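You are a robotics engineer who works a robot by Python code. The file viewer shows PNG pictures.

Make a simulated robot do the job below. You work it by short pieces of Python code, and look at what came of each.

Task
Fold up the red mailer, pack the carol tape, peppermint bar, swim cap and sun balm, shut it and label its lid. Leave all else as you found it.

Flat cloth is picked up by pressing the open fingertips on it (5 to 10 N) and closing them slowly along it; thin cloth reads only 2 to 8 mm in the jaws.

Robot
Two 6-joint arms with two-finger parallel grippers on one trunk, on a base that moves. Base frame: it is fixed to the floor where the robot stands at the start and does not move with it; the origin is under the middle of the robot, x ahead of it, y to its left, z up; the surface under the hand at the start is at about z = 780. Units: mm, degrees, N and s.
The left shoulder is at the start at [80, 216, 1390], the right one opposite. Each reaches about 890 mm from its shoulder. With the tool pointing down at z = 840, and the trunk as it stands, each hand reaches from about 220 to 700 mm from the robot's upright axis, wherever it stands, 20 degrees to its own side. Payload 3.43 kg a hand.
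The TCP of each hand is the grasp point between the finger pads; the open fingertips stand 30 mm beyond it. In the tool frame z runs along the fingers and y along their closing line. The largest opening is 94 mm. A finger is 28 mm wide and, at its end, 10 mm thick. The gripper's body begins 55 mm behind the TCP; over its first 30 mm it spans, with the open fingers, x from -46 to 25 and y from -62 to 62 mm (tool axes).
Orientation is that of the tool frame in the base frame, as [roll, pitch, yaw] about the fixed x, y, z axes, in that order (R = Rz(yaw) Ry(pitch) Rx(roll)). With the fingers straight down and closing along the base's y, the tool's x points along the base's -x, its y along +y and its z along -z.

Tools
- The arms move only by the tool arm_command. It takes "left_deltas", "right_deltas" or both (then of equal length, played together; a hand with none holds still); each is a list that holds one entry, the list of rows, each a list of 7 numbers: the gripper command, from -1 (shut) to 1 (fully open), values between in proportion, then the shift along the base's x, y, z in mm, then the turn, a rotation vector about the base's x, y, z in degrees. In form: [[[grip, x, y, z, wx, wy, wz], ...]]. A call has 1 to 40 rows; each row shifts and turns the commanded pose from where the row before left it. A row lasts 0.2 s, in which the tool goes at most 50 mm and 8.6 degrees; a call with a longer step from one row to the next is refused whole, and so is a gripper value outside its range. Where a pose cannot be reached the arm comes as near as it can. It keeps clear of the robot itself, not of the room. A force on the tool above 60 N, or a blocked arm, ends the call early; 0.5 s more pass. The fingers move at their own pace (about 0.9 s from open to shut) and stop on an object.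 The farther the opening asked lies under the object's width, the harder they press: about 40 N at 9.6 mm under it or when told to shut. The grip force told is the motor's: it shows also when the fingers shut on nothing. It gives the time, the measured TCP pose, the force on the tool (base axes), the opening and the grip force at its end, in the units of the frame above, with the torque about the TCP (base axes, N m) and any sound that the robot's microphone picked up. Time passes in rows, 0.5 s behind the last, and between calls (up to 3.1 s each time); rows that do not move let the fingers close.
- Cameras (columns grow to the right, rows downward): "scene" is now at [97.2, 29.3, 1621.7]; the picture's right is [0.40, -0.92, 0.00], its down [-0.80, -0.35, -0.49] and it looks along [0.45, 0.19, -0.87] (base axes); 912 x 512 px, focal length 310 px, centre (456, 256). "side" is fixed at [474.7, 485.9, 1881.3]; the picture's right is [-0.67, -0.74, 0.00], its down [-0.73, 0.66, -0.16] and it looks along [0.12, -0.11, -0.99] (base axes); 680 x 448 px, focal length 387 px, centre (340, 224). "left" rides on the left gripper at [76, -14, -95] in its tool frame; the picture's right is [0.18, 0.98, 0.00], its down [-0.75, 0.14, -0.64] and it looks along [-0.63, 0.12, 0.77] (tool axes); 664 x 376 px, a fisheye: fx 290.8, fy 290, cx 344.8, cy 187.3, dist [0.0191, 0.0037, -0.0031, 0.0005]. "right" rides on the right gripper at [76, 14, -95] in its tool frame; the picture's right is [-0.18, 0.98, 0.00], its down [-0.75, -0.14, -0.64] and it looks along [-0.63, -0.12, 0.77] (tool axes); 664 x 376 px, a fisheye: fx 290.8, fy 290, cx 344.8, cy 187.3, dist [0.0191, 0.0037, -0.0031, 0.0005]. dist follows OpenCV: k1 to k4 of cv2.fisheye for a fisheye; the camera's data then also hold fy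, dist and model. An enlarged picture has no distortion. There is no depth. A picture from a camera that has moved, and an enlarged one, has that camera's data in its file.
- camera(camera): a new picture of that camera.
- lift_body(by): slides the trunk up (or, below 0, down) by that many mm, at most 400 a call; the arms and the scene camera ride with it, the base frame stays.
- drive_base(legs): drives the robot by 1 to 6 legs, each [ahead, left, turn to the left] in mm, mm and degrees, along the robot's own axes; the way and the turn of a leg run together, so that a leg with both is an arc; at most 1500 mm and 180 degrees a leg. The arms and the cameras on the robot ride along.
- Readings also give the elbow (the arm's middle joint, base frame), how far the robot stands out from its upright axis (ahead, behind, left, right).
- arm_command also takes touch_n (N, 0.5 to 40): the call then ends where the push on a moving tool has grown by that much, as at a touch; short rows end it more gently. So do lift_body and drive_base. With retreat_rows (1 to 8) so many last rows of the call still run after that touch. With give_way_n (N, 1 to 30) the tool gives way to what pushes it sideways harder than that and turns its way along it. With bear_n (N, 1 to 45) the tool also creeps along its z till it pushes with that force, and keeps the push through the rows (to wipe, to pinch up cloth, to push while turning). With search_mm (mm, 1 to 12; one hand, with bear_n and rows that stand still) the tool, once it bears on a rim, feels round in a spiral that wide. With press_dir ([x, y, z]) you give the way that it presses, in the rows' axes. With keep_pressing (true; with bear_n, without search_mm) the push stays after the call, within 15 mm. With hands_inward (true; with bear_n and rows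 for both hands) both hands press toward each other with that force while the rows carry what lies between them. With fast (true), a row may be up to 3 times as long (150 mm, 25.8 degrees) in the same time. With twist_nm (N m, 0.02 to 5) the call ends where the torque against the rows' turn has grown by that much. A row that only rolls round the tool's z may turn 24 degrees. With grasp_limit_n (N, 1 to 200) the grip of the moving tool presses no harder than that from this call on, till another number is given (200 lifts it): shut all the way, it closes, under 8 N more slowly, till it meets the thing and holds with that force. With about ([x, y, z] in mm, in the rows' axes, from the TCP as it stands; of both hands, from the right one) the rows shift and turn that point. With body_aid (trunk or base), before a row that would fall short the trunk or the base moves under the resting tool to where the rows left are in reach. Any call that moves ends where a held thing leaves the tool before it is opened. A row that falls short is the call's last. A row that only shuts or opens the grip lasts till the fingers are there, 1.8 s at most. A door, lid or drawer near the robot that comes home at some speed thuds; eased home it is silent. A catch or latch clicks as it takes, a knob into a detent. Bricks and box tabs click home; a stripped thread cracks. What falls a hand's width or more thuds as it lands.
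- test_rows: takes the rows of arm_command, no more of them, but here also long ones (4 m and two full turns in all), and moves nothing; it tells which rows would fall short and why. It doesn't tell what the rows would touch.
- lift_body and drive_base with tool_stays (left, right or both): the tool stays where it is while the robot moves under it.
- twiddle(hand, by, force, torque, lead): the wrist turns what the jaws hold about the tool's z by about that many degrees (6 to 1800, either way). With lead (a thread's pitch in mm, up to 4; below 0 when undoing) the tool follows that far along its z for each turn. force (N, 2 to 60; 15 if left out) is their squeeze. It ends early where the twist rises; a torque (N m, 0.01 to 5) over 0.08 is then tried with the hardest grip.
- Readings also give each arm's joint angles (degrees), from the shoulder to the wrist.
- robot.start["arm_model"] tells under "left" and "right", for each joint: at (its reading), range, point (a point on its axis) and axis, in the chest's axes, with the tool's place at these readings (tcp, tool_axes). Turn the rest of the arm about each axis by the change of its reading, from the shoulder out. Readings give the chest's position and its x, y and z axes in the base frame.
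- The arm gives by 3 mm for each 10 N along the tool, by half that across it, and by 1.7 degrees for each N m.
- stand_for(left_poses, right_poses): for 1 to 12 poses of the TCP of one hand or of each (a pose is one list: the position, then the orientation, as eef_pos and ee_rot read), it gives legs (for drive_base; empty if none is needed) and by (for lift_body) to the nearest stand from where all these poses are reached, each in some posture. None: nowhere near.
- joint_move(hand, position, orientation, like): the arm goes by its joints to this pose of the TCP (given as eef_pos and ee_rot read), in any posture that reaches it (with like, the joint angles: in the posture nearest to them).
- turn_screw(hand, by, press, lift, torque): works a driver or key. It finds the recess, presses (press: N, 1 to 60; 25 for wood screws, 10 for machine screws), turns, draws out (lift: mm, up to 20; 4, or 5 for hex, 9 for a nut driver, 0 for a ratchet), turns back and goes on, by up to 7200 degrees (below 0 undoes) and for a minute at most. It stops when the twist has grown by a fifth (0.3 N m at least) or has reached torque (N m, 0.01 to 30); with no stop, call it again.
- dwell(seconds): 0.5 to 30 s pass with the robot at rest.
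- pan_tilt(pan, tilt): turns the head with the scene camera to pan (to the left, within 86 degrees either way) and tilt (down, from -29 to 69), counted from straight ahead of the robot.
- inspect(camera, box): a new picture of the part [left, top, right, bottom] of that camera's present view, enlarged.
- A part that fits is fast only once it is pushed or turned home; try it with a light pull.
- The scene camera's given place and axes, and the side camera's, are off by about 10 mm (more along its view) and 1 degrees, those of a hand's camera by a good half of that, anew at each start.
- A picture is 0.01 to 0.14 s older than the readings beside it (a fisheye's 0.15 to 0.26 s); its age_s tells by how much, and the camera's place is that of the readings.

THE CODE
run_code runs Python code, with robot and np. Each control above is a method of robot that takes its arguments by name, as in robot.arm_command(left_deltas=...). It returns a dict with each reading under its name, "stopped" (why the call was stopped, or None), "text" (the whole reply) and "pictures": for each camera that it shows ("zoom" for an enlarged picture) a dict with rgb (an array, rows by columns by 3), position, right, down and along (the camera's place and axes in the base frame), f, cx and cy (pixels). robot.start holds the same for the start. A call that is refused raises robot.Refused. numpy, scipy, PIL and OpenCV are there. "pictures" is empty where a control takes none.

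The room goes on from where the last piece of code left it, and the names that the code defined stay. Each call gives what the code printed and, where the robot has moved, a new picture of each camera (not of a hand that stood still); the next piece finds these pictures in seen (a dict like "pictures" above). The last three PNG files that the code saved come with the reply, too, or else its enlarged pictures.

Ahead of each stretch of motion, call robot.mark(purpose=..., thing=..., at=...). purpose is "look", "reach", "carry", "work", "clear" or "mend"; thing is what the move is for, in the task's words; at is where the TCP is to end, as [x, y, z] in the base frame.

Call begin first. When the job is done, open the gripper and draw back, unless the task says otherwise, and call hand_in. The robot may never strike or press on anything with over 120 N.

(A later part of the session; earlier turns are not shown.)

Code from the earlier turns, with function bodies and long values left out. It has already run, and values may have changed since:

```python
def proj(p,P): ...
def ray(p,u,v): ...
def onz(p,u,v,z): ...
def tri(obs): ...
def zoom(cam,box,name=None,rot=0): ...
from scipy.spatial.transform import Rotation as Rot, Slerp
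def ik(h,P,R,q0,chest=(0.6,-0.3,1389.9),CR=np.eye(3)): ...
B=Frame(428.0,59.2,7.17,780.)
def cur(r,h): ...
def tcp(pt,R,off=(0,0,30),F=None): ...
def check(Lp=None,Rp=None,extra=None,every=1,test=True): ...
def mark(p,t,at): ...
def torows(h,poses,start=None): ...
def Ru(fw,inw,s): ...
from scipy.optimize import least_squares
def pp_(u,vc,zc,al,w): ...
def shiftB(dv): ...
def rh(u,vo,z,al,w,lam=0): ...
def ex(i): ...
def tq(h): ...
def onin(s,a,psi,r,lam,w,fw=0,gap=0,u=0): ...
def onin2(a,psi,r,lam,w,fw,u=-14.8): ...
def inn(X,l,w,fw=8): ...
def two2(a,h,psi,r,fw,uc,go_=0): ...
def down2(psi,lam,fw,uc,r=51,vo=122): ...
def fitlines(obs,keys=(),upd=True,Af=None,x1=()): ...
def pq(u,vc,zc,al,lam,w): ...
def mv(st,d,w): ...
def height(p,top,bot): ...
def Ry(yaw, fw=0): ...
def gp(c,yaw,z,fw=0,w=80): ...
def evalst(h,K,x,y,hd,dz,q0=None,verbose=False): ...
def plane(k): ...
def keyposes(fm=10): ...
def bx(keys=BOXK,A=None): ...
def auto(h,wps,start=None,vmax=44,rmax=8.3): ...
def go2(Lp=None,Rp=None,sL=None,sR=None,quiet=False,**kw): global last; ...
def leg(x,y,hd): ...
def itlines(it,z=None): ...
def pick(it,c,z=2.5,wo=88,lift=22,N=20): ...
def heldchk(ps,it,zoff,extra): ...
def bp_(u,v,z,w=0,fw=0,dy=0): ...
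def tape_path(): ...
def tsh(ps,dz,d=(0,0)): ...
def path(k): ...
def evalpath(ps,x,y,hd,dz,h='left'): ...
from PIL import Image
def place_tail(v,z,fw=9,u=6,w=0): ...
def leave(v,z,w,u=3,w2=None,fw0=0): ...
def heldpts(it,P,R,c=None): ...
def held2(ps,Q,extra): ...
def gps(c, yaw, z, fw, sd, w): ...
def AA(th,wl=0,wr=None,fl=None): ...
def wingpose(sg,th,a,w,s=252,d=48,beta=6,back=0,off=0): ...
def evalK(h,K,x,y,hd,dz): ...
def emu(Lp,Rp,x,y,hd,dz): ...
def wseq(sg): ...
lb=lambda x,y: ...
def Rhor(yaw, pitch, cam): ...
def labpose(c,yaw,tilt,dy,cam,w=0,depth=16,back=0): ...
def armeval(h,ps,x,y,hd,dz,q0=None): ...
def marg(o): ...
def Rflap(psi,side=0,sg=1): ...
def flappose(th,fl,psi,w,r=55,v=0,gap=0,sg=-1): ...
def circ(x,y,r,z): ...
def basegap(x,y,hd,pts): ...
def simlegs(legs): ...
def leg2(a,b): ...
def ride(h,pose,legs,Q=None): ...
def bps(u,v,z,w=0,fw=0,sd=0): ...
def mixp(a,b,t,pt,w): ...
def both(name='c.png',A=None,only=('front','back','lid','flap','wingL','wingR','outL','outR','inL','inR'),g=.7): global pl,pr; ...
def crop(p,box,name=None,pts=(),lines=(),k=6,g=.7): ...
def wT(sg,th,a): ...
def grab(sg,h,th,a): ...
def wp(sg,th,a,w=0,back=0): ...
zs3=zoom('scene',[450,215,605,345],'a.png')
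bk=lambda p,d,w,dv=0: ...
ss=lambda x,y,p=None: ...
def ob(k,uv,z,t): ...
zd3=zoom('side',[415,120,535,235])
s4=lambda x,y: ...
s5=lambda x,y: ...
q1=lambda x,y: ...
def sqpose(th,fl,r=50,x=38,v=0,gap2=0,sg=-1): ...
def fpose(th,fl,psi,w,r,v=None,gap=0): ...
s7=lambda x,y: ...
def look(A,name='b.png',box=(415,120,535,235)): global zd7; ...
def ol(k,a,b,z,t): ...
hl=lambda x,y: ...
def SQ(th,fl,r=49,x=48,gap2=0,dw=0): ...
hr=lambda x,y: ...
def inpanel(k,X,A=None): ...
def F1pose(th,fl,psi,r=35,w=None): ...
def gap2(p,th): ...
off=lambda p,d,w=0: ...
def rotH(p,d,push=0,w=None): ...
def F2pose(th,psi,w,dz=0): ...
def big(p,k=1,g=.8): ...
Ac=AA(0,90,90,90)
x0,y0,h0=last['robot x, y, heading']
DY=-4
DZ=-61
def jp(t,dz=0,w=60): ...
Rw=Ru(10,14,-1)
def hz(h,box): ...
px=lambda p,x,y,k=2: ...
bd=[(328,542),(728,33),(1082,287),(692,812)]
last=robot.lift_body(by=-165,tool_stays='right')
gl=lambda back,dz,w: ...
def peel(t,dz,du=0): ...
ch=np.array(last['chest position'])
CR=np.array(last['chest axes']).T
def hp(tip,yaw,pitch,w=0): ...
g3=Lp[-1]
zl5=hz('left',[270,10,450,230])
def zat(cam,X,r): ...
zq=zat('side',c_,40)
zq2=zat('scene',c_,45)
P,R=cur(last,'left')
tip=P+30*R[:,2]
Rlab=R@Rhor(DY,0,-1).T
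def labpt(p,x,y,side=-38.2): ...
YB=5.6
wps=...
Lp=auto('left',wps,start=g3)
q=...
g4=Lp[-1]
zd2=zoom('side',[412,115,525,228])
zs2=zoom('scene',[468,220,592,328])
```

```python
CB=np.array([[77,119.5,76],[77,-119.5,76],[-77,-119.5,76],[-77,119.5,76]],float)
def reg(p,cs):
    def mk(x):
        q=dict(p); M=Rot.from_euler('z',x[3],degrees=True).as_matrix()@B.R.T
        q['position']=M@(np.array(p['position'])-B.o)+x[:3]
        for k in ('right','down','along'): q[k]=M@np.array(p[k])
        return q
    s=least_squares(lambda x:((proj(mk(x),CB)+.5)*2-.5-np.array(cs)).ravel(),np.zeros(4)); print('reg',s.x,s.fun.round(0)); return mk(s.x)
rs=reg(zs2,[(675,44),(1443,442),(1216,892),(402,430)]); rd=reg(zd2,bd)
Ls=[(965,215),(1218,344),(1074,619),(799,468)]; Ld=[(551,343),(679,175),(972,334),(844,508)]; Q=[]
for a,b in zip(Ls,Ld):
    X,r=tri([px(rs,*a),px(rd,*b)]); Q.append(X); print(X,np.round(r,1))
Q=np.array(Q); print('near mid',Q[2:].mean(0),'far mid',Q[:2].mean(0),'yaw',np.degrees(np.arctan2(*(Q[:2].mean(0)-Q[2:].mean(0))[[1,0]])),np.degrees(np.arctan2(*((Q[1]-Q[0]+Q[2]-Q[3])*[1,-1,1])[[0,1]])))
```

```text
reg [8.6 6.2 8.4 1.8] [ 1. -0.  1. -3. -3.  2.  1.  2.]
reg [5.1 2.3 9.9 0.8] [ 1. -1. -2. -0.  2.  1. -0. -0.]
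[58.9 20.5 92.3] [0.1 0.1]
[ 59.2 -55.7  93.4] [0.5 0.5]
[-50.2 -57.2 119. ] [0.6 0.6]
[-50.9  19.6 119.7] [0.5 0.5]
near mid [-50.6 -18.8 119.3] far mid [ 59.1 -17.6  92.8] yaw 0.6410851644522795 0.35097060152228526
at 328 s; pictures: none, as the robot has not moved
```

```python
o_=B.w([-4.7,-4.0,0]); B.set(o_[0],o_[1],9.2); P,R=cur(last,'left'); print('tip now',B.b(P+30*R[:,2]),'cmd',B.b(g4[0]+30*g4[1][:,2]))
errL=(P+30*R[:,2])-(g4[0]+30*g4[1][:,2]); VL=-20.4
def lay(u,h,tilt,w=0,back=0):
    R=B.R@Rot.from_euler('y',tilt,degrees=True).as_matrix()@Rhor(-4.0,0,-1)
    return (B.w([u,VL-.3,76+h])-errL-(30+back)*R[:,2],R,w)
Lp=[lay(-36.3,41,0),lay(-37.2,35,0),lay(-37.5,29,0.3),lay(-38,25,2),lay(-38.8,21.5,4),lay(-39.4,18.5,6),lay(-39.7,16.8,7.5),lay(-39.7,16,8)]
Rpz=Ru(9,0.01,-1); pr_=lambda u,v,z,w=0:(tcp([u,v,z],Rpz),Rpz,w)
Rm=Slerp([0,1],Rot.from_matrix([Rw,Rpz]))(.55).as_matrix()
Rp=auto('right',[(tcp([60,-62,120],Rm),Rm,0,4),(*pr_(47,-27,103),3),(*pr_(44,VL,92),2)])
check(Lp,Rp,extra=bx(('lid','back','front','outL','outR'),Ac))
mark('carry','label',Lp[-1][0]); go2(Lp,Rp,sL=g4); g5=Lp[-1]; r5=Rp[-1]
def shots(k=('a','b','c')):
    global zd3,zs3,zl6
    zd3=zoom('side',[412,115,525,228]); Image.fromarray(big(zd3,2,.7)).save('b.png')
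    zs3=zoom('scene',[468,220,592,328]); Image.fromarray(big(zs3,2,.7)).save('a.png')
    zl6=hz('left',[290,0,480,200]); Image.fromarray(big(zl6,2,.6)).save('c.png')
shots()
```

```text
tip now [-35.1 -19.6 120.3] cmd [-33.9 -18.8 119. ]
left n 8 ikerr 0.0 qmin [-46.3 -16.8   0.   97.2  77.   32.7  -1.3] qmax [-46.  -16.1   0.  101.1  95.9  33.9  15.7] dq 5.1 step 6.1 2.0
   {'lid': (5, 8), 'front': (7, 7)}
right n 9 ikerr 0.0 qmin [ -23.9   20.6    0.    90.8   -5.1 -108.7  -70.1] qmax [  -8.4   23.4    0.    98.9    9.  -106.1  -58.6] dq 2.6 step 16.9 2.1
   {'lid': (16, 8), 'back': (28, 8)}
   hands apart 63 at 8
    every row is in reach
left tcp [410.6 -36.9 875.3] tip(box) [-38.1 -20.8  91.4] rot [-97.4  -0.9 -85.2] F(box) [ 0.4 -0.6 -0.3] w 0.4 gf 5.8
right tcp [515.9 -18.7 901.9] tip(box) [ 43.8 -17.4  92.3] rot [-171.    -0.1  -80.8] F(box) [0.3 0.1 0.1] w 0.0 gf 0.1
stopped: None | t 329.8 | chest [-14.7, -171.2, 1329.1] | left joints allow a turn about the tool's z of: [170.0, -170.0] right joints allow a turn about the tool's z of: [230.0, -110.0] stops so far: 3, the hardest at 76 N
at 330 s; pictures: scene, right, left, side, b.png, a.png, c.png
```

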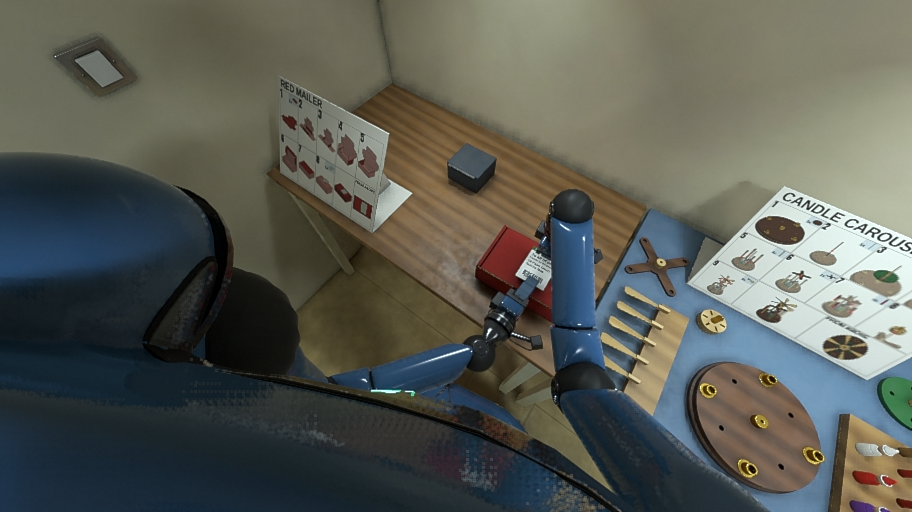

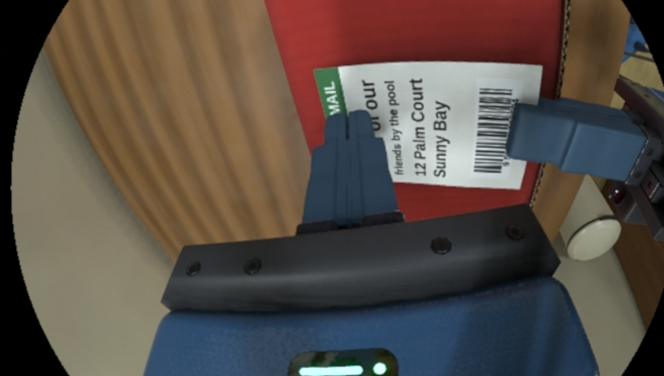

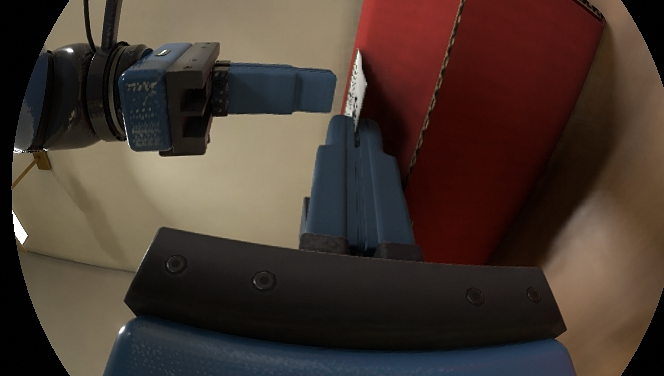

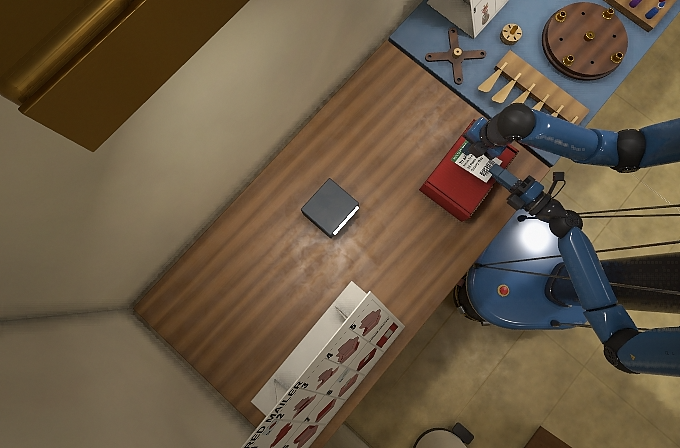

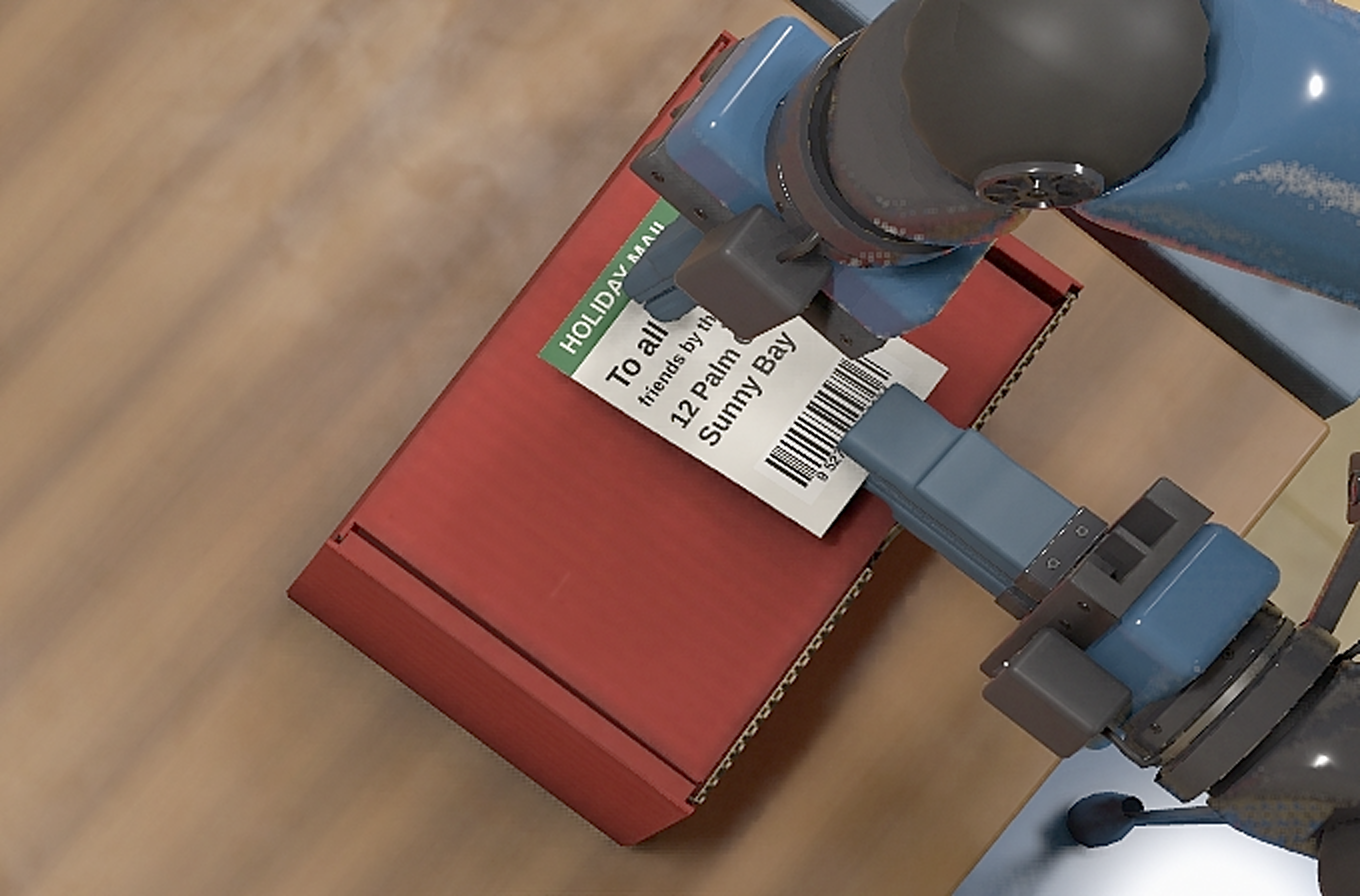

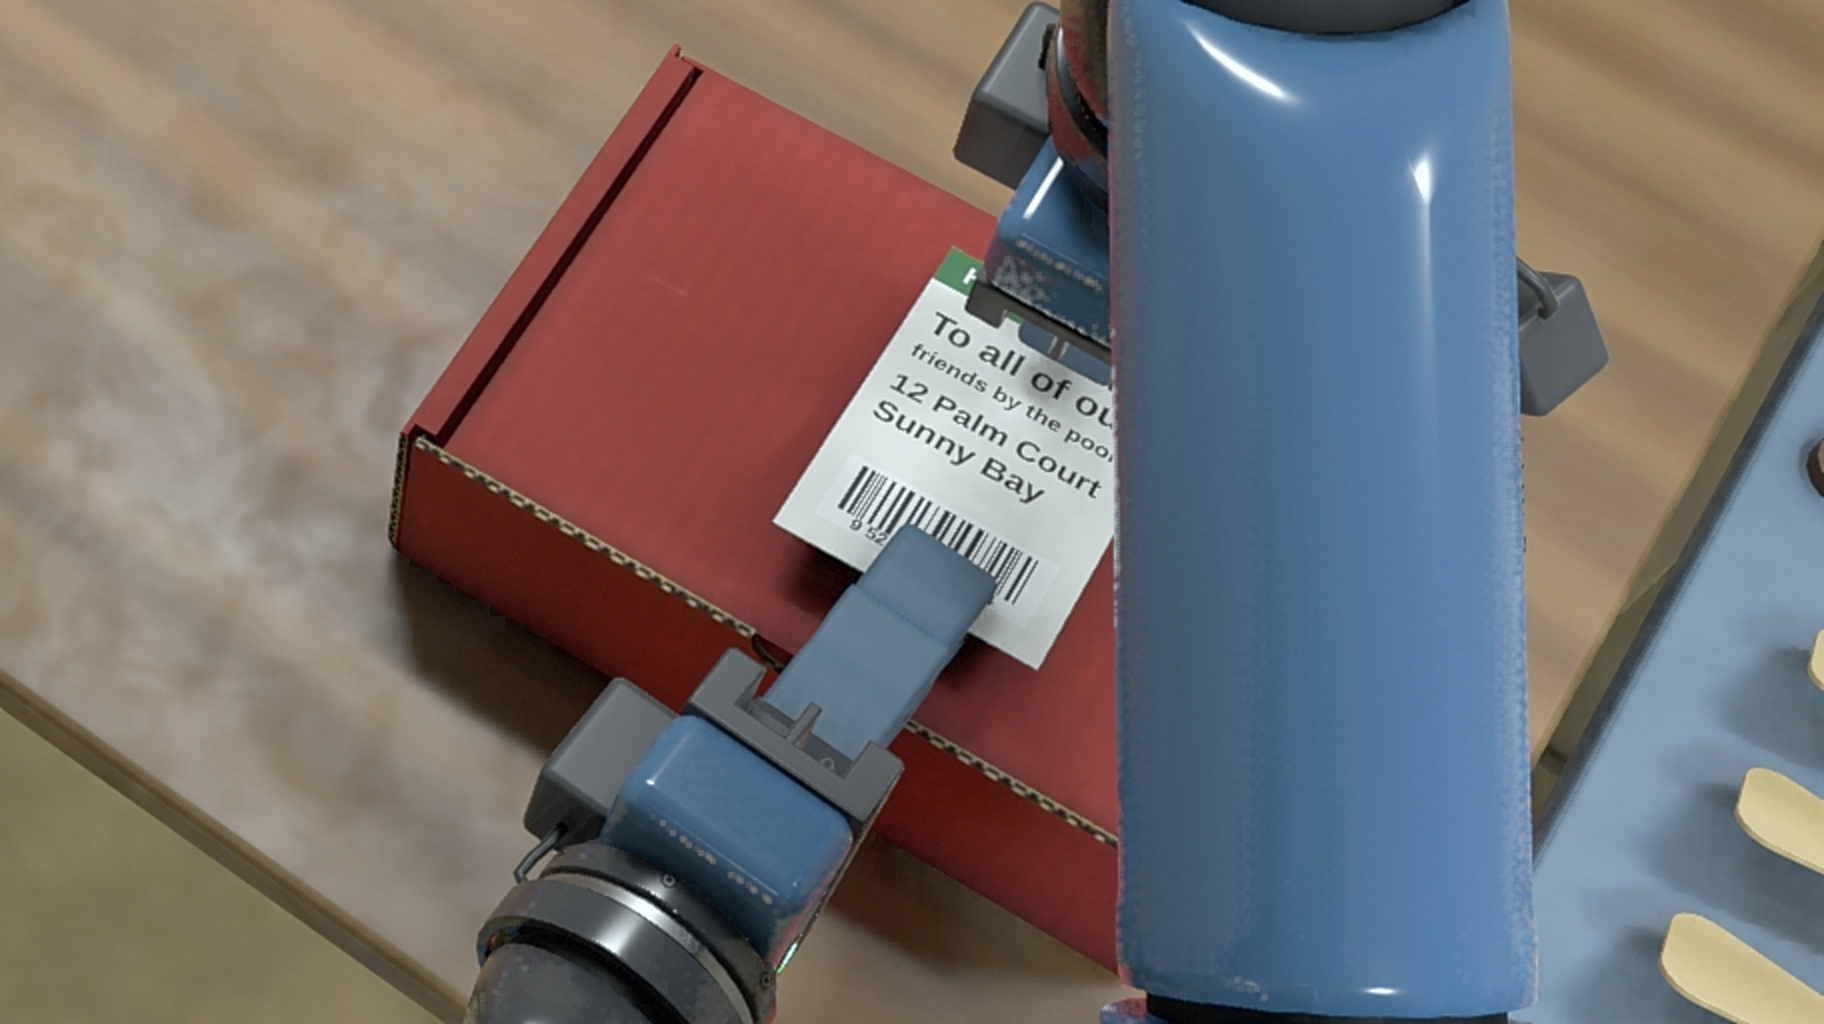

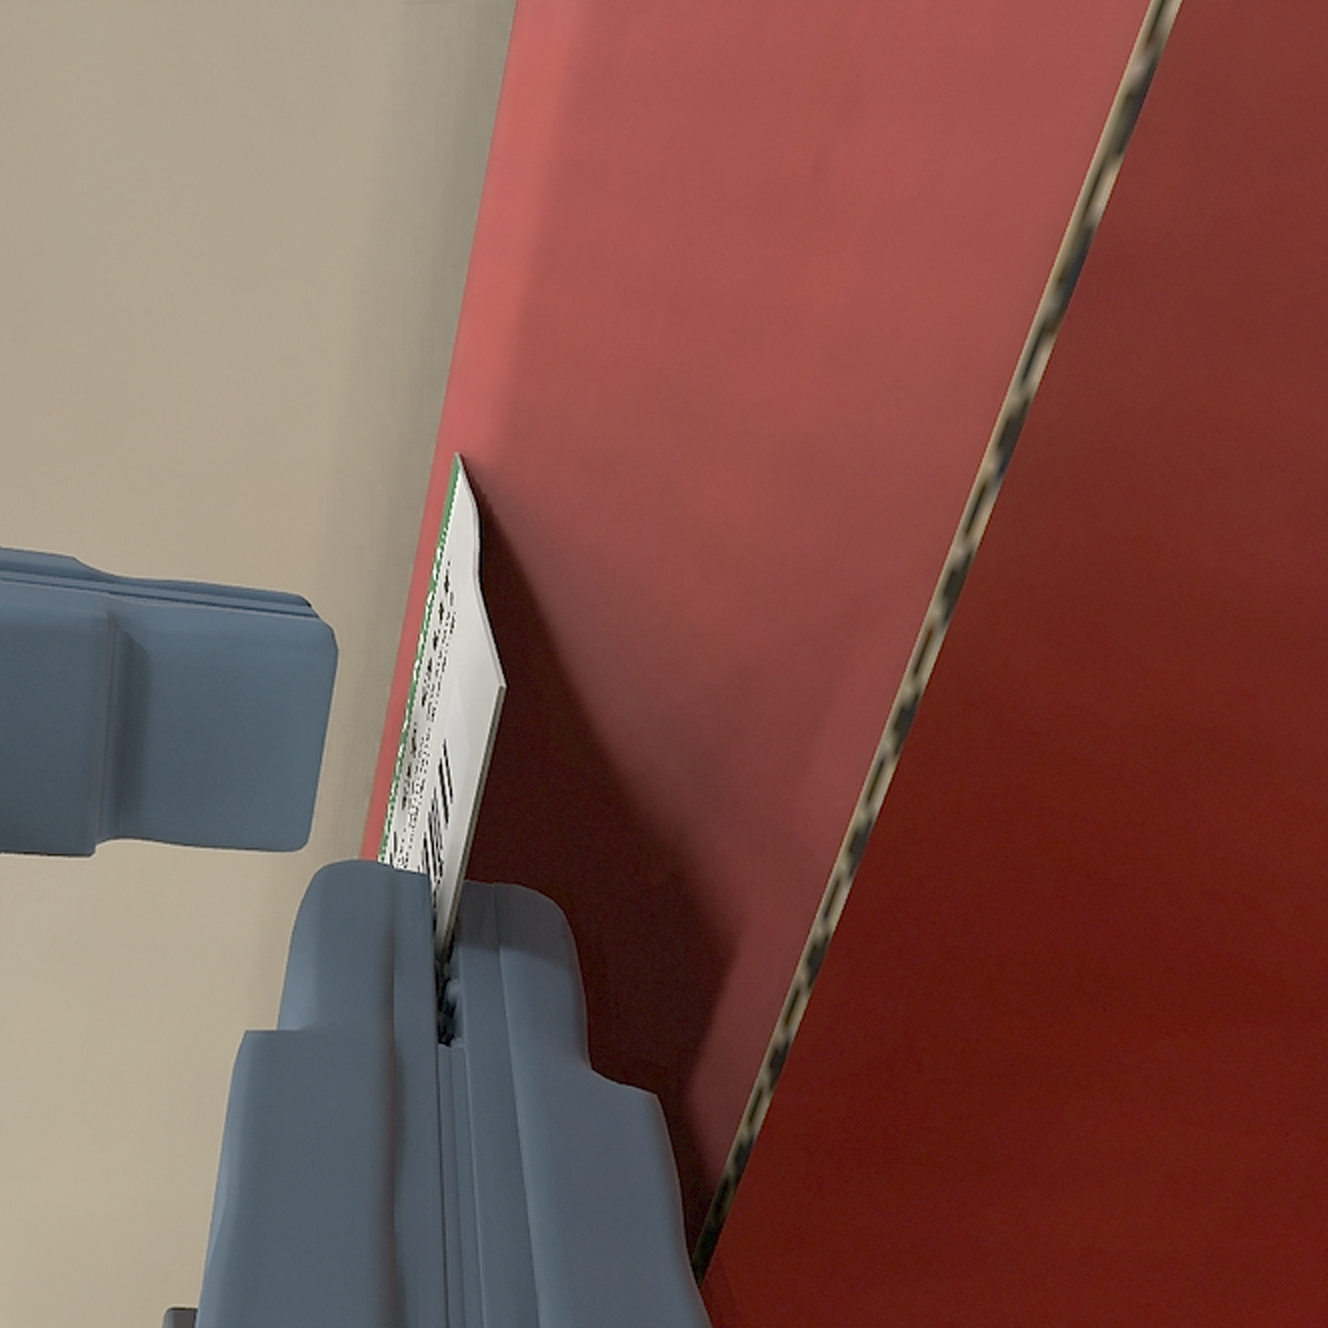

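```python
rs=reg(zs3,[(675,44),(1443,442),(1216,892),(402,430)]); rd=reg(zd3,bd)
for a,b in zip([(952,246),(1039,668),(773,521)],[(538,356),(947,369),(823,537)]):
    X,r=tri([px(rs,*a),px(rd,*b)]); print(X,np.round(r,1))
print(onz(*px(rd,538,356),76.3),onz(*px(rd,661,197),76.3))
```

```text
reg [4.  2.  8.5 0.4] [ 1. -1.  1. -3. -3.  2.  1.  2.]
reg [ 0.5 -1.8  9.9 -0.5] [ 1. -1. -2. -0.  2.  1. -0. -0.]
[59.1 20.1 75.8] [0.3 0.3]
[-53.9 -56.   93. ] [0.2 0.2]
[-54.6  20.3  93.9] [0.4 0.4]
[59.3 20.1 76.3] [ 59.4 -54.6  76.3]
at 330 s; pictures: none, as the robot has not moved
```

```python
Lp=[off(g5,[-1.2,-1.4,0]),off(g5,[-2.0,-2.7,0])]
Rp=[pr_(43.5,VL-1,z) for z in (88,84,81,79,77.5,76,74.5,73,71.5,70)]
mark('work','label',Rp[5][0]); go2(Lp,Rp,sL=g5,sR=r5,touch_n=4); g6=Lp[-1]
shots()
```

```text
left tcp [410.4 -37.8 877.3] tip(box) [-38.4 -21.7  93.3] rot [-97.6  -0.8 -85.2] F(box) [0.8 1.  0.3] w 0.4 gf 5.6
right tcp [516.3 -22.9 885.7] tip(box) [ 43.5 -21.6  76.1] rot [-171.1   -0.1  -80.8] F(box) [-0.7  0.3  1.3] w 0.0 gf 0.3
stopped: stopped in row 8 (right hand): the force on the tool changed by as much as was asked; the commanded pose now lies on the row's line, as far along as the tool got | t 332.0 | chest [-14.7, -171.2, 1329.1] | left joints allow a turn about the tool's z of: [170.0, -170.0] right joints allow a turn about the tool's z of: [230.0, -110.0] stops so far: 3, the hardest at 76 N stopped in row 8 (right hand): the force on the tool changed by as much as was asked; the commanded pose now lies on the row's line, as far along as the tool got
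at 332 s; pictures: scene, right, side, b.png, a.png, c.png
```

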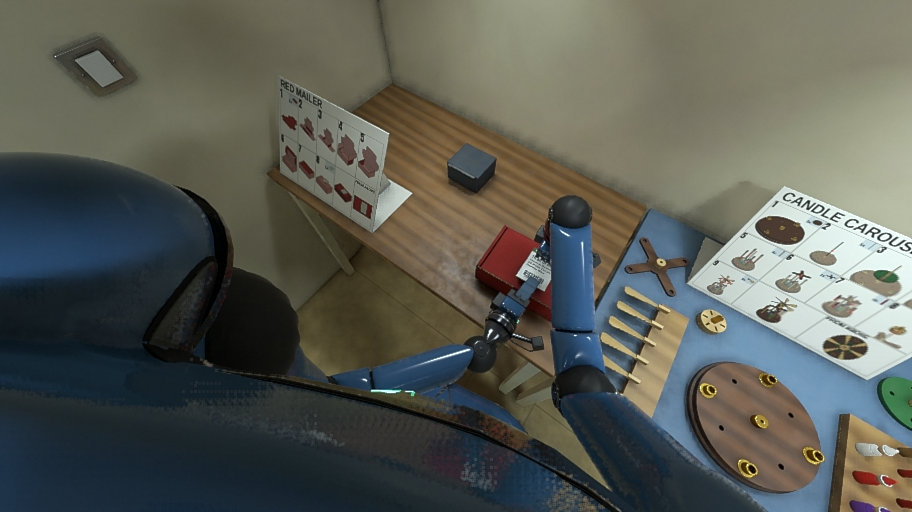

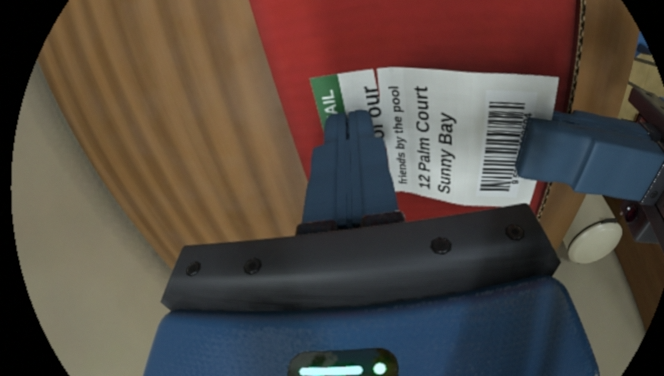

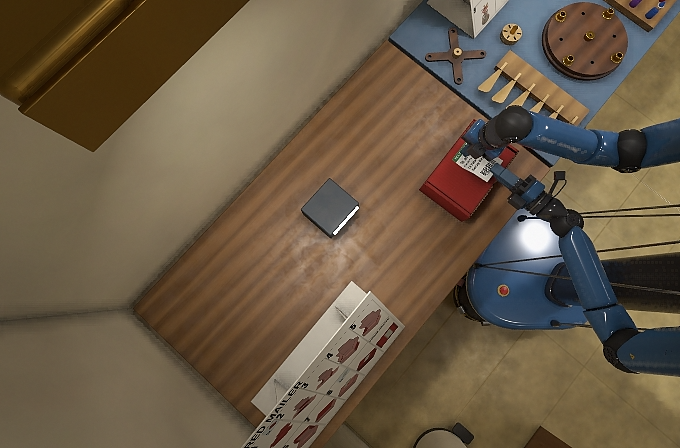

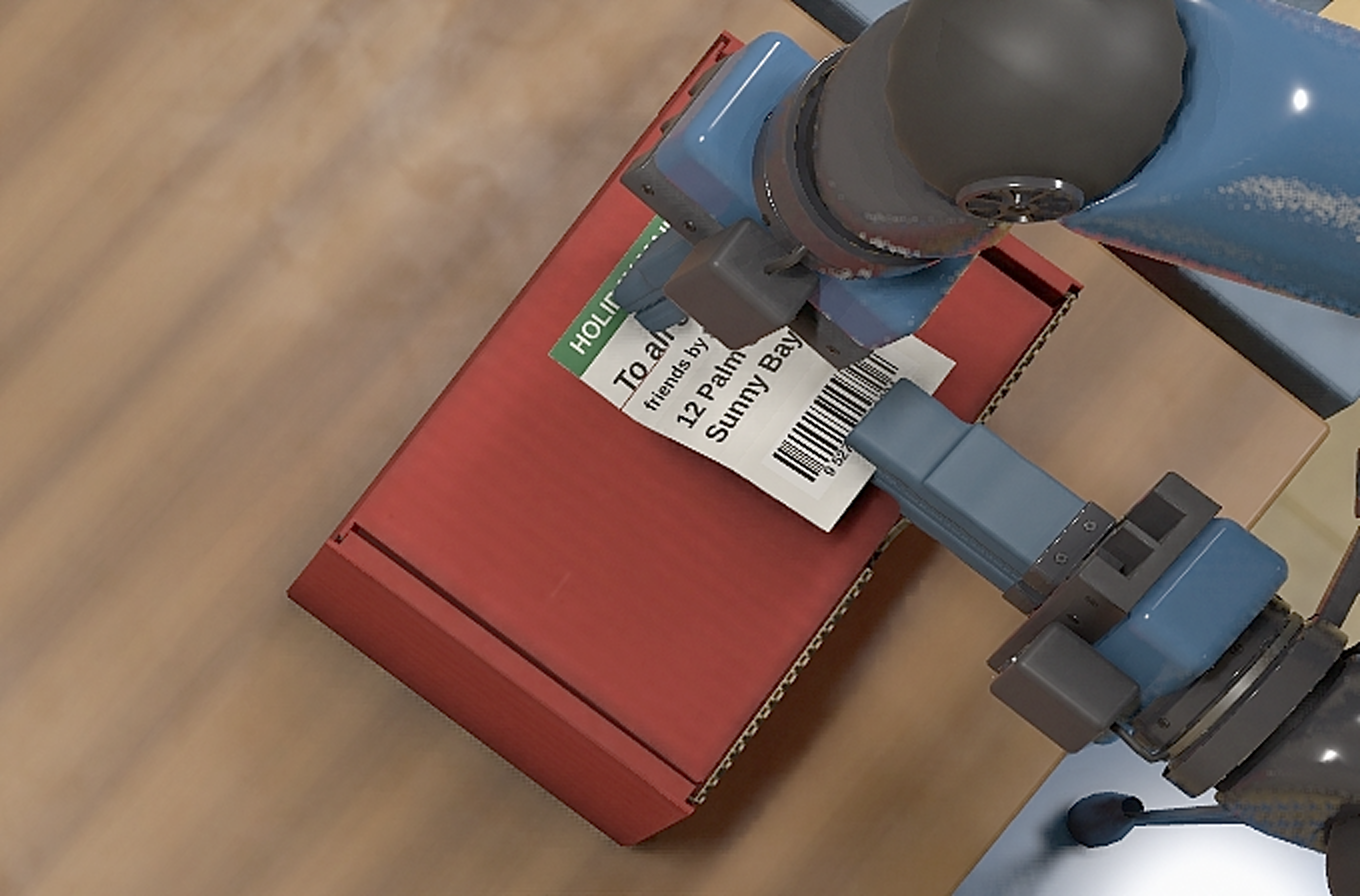

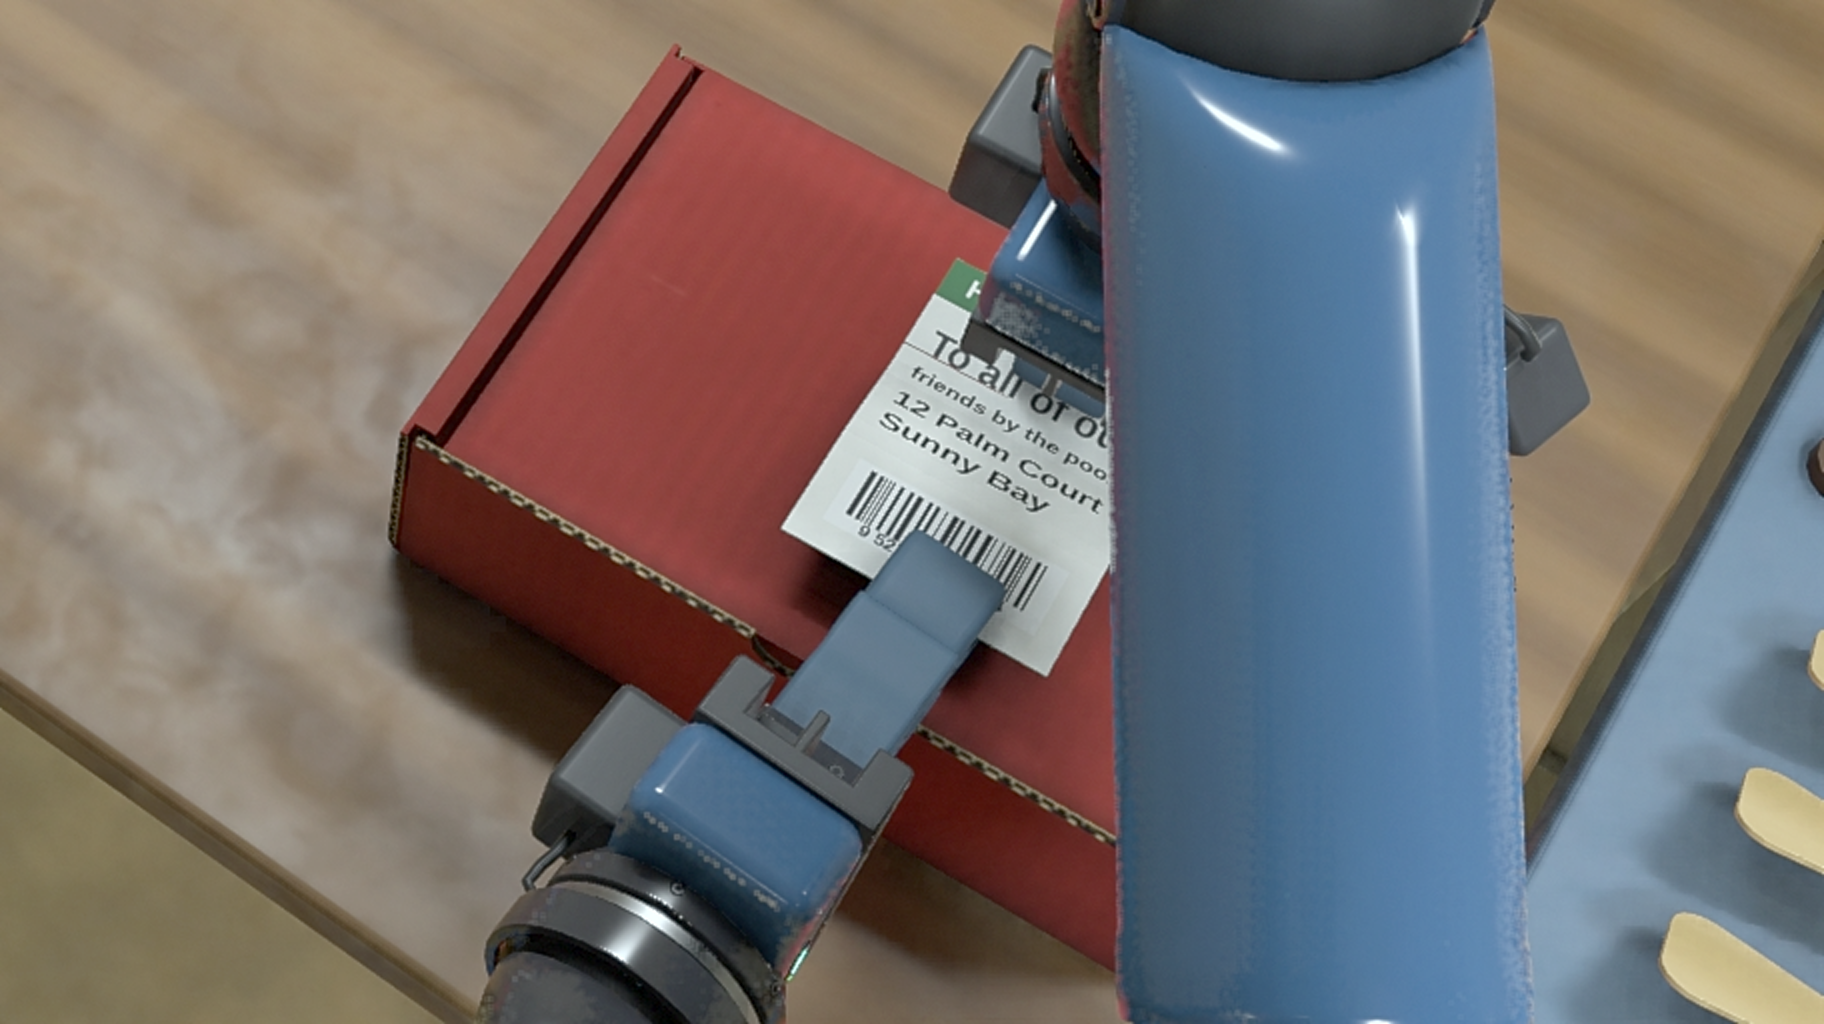

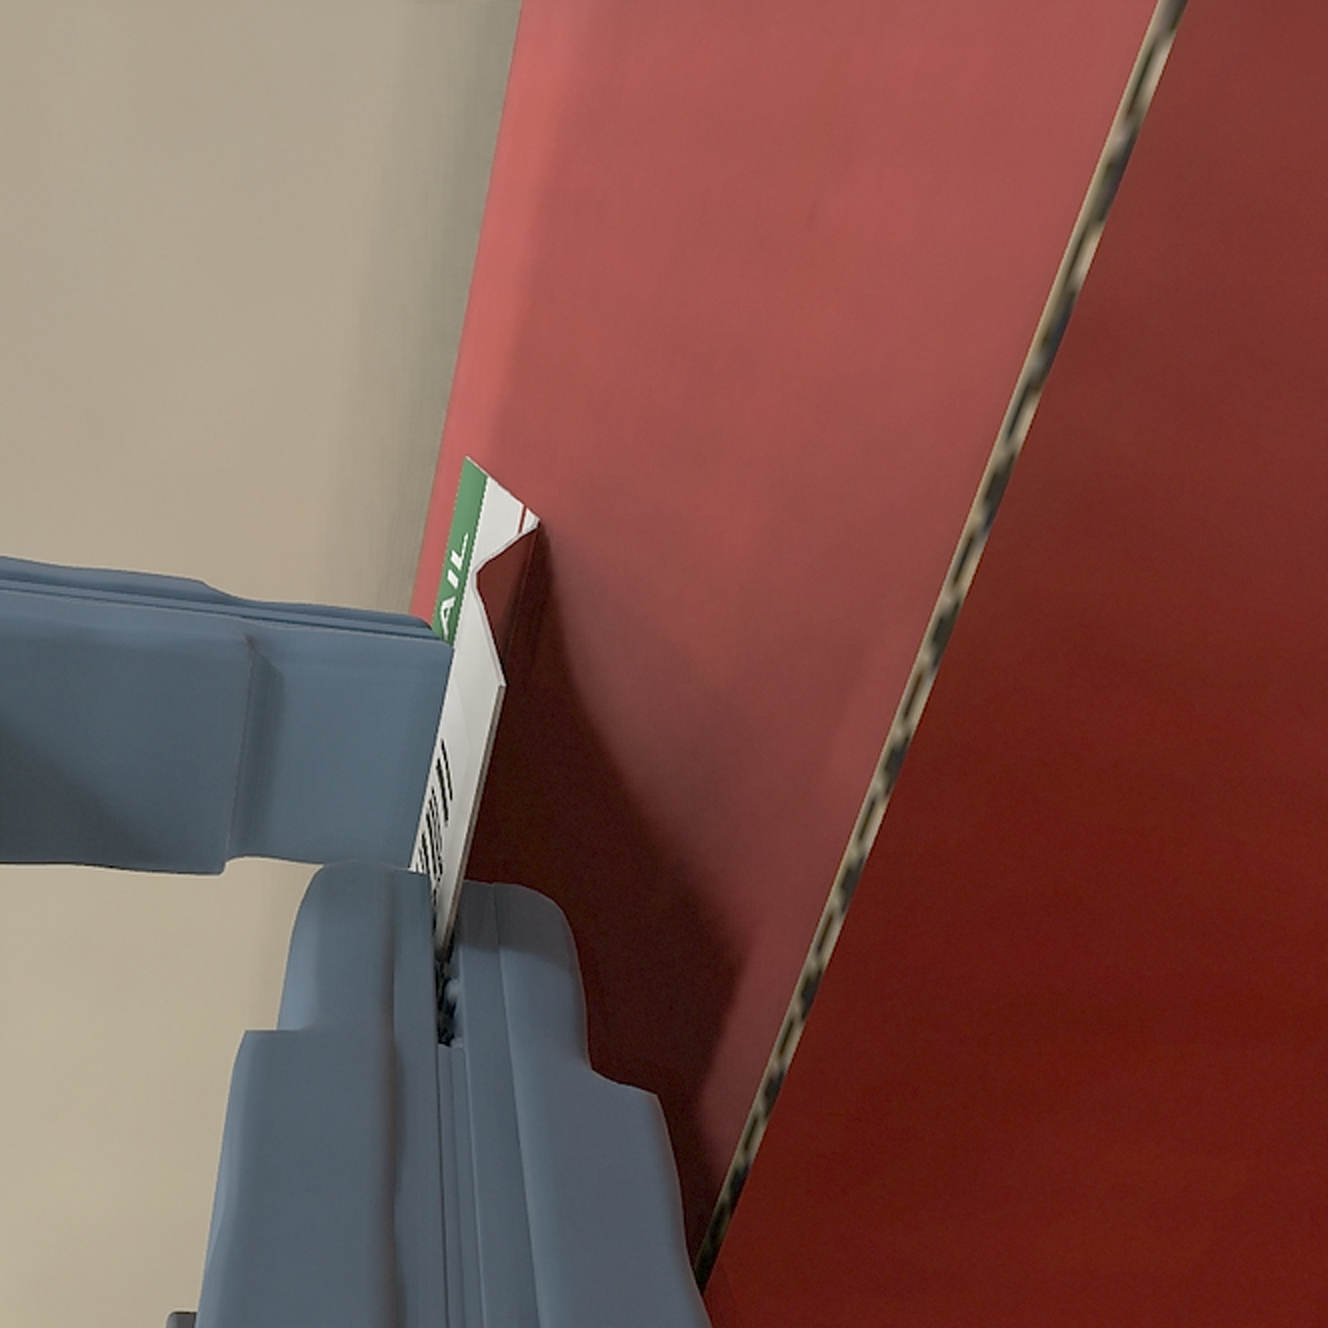

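```python
Pr,Rr=cur(last,'right'); r6=(Pr-[0,0,.5],Rr,0)
Rp=[(r6[0]-[0,0,d],Rr,0) for d in (1,1.8)]
zt=g6[1][:,2]; lw=lambda b,dz,w,dv=0:(g6[0]-b*zt+[0,0,dz]+B.R@[0,dv,0],g6[1],w)
Lp=[lw(0,0,0),lw(0,1,7),lw(0,2,7),lw(0,2,7),lw(5,1.8,7),lw(13,1.4,7),lw(22,1,7),lw(33,1,7),lw(43,1,7),lw(48,1,7)]
check(Lp,Rp,extra=bx(('lid','back','front'),Ac),test=False); print(robot.test_rows(left_deltas=[torows('left',Lp,g6)])['text'])
mark('clear','label',Lp[-1][0]); go2(Lp,Rp,sL=g6,sR=r6); g7=Lp[-1]; r7=Rp[-1]
shots()
```

```text
left n 10 ikerr 0.0 qmin [-54.3 -22.9   0.  101.1  95.3  33.5  -1.8] qmax [-47.  -16.8   0.  106.9  96.4  40.8   0.5] dq 1.7 step 11.0 0.6
   {'lid': (3, 1), 'front': (4, 1)}
right n 2 ikerr 0.0 qmin [ -23.8   22.1    0.    88.8   -5.1 -103.5  -58.5] qmax [ -23.8   22.1    0.    88.8   -5.1 -103.4  -58.5] dq 0.1 step 1.5 0.0
   {'lid': (-1, 9), 'back': (22, 9)}
   hands apart 44 at 2
every row is in reach
left tcp [362.9 -43.4 884.5] tip(box) [-86.2 -19.6 100.5] rot [-97.6  -0.8 -85.2] F(box) [ 0.3  0.5 -0.5] w 7.0 gf 0.1
right tcp [515.8 -23.1 885.5] tip(box) [ 43.  -21.7  75.9] rot [-171.    -0.1  -80.8] F(box) [ 0.2 -0.6  3.3] w 0.0 gf 0.1
stopped: None | t 334.2 | chest [-15.0, -171.2, 1329.1] | left joints allow a turn about the tool's z of: [170.0, -170.0] right joints allow a turn about the tool's z of: [230.0, -110.0] stops so far: 3, the hardest at 76 N
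at 334 s; pictures: scene, left, side, b.png, a.png, c.png
```

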